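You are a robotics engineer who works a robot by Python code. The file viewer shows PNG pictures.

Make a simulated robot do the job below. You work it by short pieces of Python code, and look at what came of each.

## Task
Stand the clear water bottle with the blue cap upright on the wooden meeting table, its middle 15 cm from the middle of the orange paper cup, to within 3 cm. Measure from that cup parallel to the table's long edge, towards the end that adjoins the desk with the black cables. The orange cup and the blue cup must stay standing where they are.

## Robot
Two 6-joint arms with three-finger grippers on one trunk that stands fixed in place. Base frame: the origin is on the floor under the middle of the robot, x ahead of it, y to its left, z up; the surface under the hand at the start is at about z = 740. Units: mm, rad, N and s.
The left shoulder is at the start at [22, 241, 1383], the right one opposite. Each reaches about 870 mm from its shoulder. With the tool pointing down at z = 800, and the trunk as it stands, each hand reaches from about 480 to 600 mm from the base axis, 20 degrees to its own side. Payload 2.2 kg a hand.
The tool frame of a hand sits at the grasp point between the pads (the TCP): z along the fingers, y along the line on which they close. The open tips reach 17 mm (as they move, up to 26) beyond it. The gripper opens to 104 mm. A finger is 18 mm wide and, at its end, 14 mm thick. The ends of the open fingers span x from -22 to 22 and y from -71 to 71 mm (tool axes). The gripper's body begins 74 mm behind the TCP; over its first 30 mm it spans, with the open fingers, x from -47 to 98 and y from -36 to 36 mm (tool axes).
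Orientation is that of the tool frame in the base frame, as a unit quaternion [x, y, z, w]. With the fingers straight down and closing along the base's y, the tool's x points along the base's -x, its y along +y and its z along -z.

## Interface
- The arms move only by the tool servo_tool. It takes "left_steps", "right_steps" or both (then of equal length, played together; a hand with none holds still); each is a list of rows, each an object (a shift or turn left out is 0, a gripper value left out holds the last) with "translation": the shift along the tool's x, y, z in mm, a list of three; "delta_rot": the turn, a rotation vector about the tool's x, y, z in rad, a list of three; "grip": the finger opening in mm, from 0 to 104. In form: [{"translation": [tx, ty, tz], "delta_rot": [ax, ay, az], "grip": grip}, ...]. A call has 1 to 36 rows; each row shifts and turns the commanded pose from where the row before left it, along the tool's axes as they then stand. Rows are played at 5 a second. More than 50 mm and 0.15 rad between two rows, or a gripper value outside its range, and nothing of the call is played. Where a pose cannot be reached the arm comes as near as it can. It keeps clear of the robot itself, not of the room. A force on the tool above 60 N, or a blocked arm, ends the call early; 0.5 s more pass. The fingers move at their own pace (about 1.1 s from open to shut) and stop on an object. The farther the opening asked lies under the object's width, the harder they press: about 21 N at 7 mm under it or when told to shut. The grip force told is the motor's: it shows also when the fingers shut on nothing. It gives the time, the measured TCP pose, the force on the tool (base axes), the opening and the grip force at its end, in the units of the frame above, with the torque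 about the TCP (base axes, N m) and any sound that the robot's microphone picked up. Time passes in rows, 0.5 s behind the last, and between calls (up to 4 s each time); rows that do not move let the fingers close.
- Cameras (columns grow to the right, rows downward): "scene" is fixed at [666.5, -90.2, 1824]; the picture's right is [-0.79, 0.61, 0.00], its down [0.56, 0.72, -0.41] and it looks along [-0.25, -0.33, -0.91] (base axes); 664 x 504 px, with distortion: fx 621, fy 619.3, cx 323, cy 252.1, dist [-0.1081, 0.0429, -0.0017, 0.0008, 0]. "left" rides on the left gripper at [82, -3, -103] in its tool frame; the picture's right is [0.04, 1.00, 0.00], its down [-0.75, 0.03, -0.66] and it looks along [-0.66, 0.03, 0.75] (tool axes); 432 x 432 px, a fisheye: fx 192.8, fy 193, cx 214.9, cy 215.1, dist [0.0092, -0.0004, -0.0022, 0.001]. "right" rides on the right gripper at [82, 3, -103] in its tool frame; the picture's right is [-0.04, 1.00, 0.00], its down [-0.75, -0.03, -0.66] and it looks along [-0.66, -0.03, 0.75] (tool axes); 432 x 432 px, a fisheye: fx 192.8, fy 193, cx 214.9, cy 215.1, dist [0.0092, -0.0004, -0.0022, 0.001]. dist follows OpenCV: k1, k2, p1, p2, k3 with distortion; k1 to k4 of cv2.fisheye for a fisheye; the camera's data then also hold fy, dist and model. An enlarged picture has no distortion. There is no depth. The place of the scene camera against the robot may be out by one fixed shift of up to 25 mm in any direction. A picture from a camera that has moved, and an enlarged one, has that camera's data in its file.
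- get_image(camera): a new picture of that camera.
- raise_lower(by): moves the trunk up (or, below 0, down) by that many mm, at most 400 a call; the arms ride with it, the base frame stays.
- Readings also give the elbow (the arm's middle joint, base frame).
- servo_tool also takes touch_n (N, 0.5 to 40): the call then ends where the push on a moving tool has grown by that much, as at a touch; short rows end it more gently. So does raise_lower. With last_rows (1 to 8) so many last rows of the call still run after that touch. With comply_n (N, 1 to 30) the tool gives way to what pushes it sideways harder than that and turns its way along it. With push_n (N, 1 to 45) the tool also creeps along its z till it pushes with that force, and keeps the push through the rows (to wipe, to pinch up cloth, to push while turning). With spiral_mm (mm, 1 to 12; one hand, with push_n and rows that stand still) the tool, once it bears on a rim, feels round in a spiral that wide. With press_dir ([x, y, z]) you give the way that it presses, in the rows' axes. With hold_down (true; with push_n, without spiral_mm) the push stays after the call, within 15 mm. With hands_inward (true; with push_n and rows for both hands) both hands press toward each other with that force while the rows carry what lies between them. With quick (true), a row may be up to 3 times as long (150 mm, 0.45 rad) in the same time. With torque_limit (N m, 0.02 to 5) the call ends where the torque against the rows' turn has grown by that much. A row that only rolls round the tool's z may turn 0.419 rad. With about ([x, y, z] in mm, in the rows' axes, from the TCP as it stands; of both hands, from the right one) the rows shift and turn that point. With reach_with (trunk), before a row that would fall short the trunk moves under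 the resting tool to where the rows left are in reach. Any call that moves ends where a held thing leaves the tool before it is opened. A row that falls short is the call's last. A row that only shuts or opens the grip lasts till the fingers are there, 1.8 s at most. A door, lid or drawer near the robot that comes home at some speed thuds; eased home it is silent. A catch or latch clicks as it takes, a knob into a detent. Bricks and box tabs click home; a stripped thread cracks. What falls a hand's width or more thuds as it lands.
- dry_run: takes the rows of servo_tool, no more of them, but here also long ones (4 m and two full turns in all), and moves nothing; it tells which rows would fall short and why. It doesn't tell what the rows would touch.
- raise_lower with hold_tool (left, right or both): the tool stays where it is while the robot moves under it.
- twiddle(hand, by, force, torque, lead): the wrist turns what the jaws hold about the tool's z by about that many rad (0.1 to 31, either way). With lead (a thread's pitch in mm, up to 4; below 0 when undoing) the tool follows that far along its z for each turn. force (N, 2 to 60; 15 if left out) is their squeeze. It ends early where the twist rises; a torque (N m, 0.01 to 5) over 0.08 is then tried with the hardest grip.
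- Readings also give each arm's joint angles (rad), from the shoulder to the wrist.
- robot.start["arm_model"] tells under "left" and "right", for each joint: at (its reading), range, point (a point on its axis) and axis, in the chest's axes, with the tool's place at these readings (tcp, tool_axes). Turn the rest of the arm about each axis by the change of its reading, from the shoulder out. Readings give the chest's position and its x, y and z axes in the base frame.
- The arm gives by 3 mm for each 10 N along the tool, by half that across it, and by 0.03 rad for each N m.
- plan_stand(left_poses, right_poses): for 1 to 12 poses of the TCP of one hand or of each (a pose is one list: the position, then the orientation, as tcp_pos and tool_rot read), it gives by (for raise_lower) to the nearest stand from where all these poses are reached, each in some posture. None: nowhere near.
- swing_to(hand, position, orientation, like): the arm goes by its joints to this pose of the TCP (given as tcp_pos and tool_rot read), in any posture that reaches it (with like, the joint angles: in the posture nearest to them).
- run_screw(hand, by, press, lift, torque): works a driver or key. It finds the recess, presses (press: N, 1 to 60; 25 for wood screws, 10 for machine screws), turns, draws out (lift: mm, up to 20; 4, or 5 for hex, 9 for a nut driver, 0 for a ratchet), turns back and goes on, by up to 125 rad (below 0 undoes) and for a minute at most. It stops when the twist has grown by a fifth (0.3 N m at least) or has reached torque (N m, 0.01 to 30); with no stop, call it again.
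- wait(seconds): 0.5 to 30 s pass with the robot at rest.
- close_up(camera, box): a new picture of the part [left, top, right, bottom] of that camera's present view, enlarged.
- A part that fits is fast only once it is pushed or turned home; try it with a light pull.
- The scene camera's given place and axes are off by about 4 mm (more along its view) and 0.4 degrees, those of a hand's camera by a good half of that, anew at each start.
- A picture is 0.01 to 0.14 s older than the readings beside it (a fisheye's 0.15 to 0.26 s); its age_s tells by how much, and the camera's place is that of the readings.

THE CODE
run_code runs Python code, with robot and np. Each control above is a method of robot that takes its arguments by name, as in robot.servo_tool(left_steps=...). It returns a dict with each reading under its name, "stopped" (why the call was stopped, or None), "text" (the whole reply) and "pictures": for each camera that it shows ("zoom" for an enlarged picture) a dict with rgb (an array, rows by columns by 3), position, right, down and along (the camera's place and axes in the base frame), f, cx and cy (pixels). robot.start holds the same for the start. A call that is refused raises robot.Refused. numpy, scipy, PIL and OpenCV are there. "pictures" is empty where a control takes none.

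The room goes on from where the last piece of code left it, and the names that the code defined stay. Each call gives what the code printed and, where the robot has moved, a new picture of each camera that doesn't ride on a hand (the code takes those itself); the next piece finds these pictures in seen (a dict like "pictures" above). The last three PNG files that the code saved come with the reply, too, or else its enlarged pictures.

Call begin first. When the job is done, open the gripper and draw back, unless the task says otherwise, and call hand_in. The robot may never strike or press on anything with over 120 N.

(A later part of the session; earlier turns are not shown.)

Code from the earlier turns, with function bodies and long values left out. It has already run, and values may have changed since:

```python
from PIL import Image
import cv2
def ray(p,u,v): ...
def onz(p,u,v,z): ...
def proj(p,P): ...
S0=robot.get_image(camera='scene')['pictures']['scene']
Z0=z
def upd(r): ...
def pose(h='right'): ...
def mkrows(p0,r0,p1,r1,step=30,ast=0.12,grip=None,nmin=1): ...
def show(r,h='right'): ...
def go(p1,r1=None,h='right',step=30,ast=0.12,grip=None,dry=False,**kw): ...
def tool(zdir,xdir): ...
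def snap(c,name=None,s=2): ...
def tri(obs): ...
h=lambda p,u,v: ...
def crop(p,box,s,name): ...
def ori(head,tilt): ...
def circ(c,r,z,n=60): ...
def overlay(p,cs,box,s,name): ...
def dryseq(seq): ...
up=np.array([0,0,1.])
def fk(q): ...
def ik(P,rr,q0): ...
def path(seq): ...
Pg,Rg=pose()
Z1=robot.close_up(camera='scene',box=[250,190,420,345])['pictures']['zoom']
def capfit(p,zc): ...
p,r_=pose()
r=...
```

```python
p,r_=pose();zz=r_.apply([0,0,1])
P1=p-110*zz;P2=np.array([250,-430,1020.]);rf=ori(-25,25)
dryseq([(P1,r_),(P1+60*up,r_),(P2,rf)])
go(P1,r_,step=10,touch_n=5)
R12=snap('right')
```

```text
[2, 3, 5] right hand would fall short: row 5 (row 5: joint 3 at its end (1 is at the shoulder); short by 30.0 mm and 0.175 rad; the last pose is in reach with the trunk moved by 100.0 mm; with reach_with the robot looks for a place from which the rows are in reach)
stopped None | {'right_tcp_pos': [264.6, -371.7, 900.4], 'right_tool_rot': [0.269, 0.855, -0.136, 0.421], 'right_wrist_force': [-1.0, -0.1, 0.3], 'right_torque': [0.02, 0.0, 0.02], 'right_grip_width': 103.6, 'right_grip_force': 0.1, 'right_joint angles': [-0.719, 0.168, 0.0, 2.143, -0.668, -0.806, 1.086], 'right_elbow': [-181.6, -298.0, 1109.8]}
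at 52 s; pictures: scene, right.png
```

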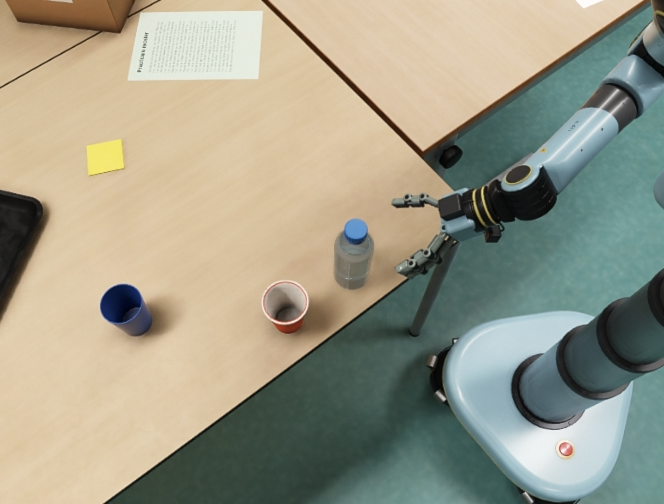

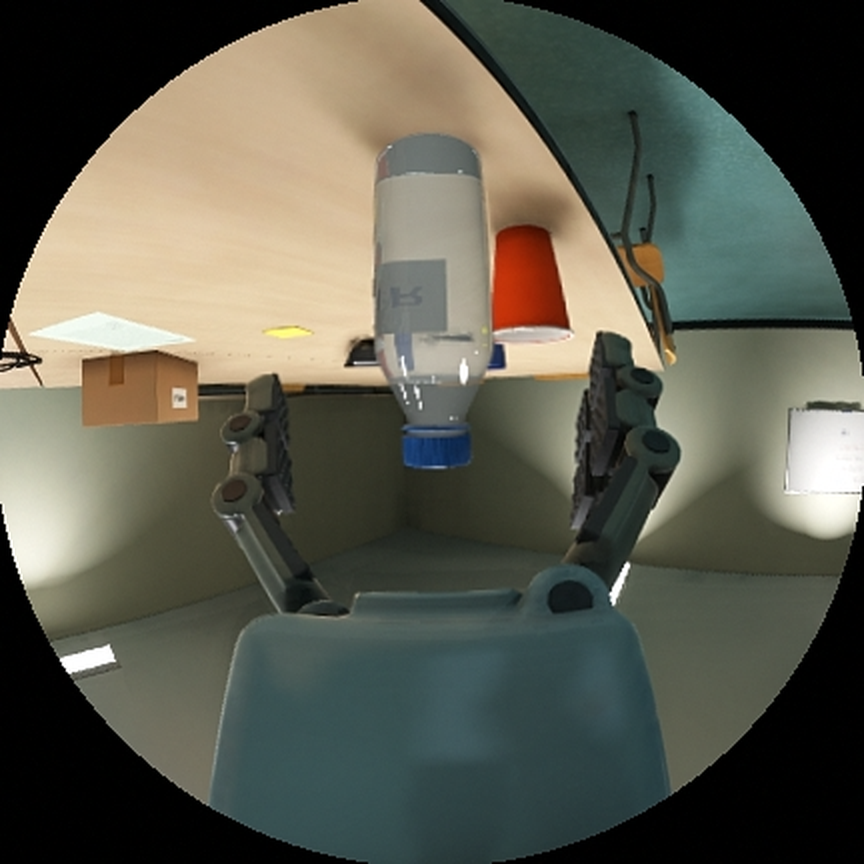

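```python
p,r_=pose()
go(p+60*up,r_,step=15)
show(upd(robot.raise_lower(by=100)))
upd(robot.wait(seconds=2))
R13=snap('right')
Z2=robot.close_up(camera='scene',box=[250,190,420,345])['pictures']['zoom'];Image.fromarray(Z2['rgb']).save('a.png')
S1=robot.get_image(camera='scene')['pictures']['scene']
c=capfit(Z2,932);print(c)
rimS=onz(Z2,171,364,838);print(rimS,'offset',(c[0]-rimS)[:2].round(1))
cs2=[circ([336,-420],18.5,932),circ([336,-420],32,740),circ([486,-419],41,838),circ([486,-419],27,740)]
overlay(R13,cs2,(0,0,432,432),2,'right.png')
Image.fromarray(np.hstack([S0['rgb'],S1['rgb']])).save('b.png')
```

```text
stopped None | {'right_tcp_pos': [267.1, -370.6, 960.8], 'right_tool_rot': [0.269, 0.856, -0.136, 0.421], 'right_wrist_force': [0.9, 0.2, 0.0], 'right_torque': [0.01, -0.03, 0.0], 'right_grip_width': 103.6, 'right_grip_force': 0.0, 'right_joint angles': [-0.749, 0.229, 0.0, 2.346, -0.569, -0.972, 1.0], 'right_elbow': [-188.2, -320.9, 1121.5]}
stopped None | {'right_tcp_pos': [264.3, -369.9, 1061.0], 'right_tool_rot': [0.269, 0.855, -0.136, 0.421], 'right_wrist_force': [0.3, 0.7, -0.2], 'right_torque': [-0.03, -0.03, -0.02], 'right_grip_width': 103.6, 'right_grip_force': 0.0, 'right_joint angles': [-0.754, 0.222, 0.0, 2.347, -0.572, -0.97, 0.995], 'right_elbow': [-188.4, -316.3, 1216.7]}
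(array([ 358. , -407.2,  932. ]), array([393.8, 136.3]), array([38.4, 78.5]))
[ 500.23118165 -408.84735973  838.        ] offset [-142.2    1.6]
at 57 s; pictures: scene, a.png, right.png, b.png
```

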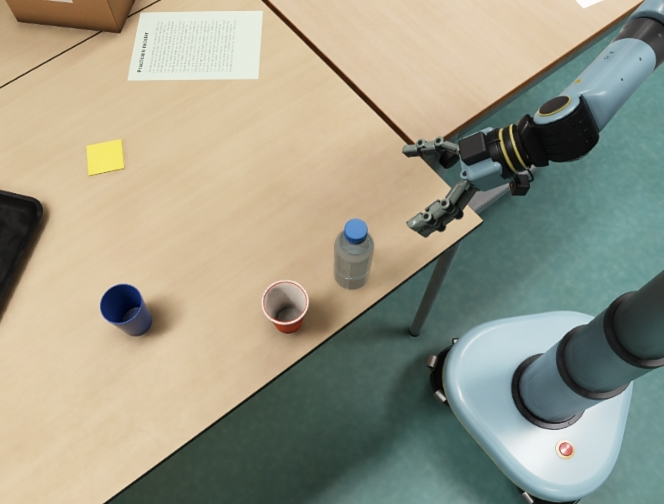

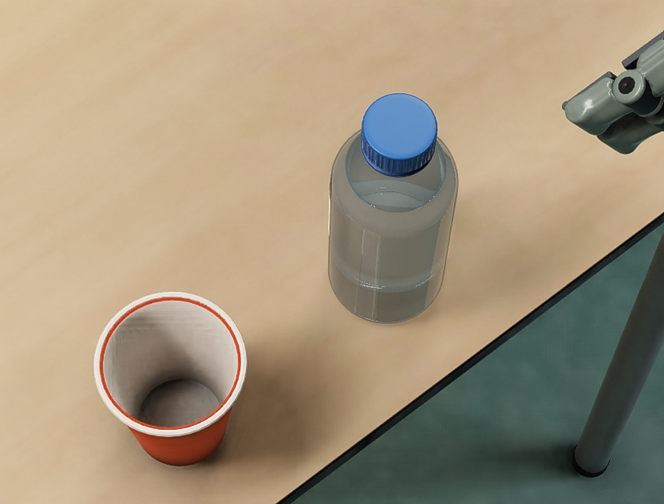

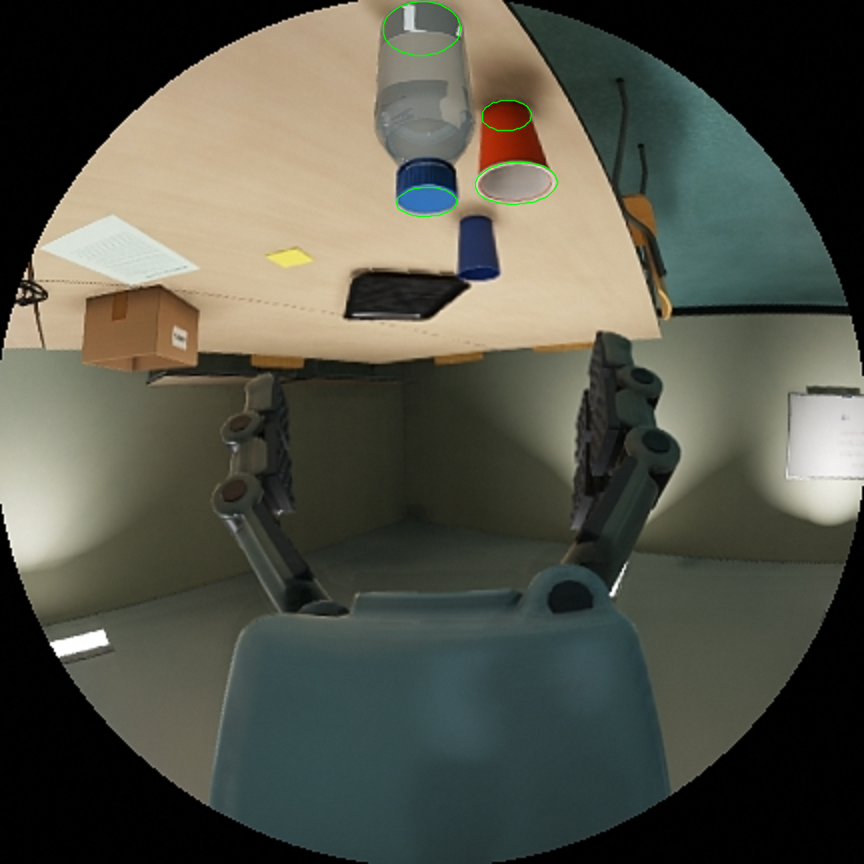

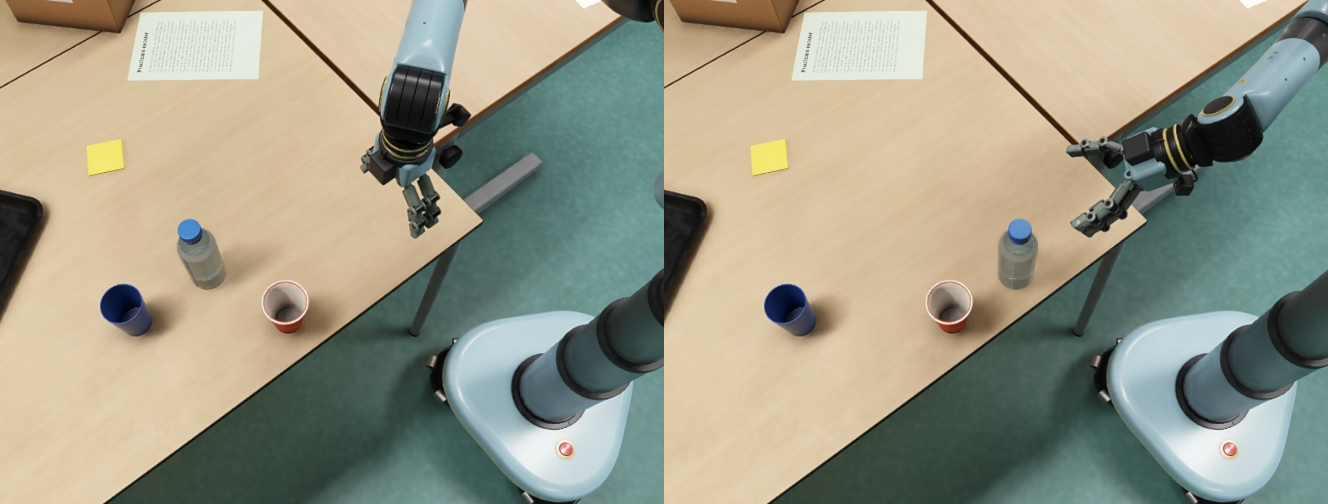

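```python
print((onz(Z2,400,126,932)-rimS)[:2].round(1))
```

```text
[-148.2   -0.9]
at 57 s; pictures: none, as the robot has not moved
```

Request:
hand_in()

```text
Handed in.
```

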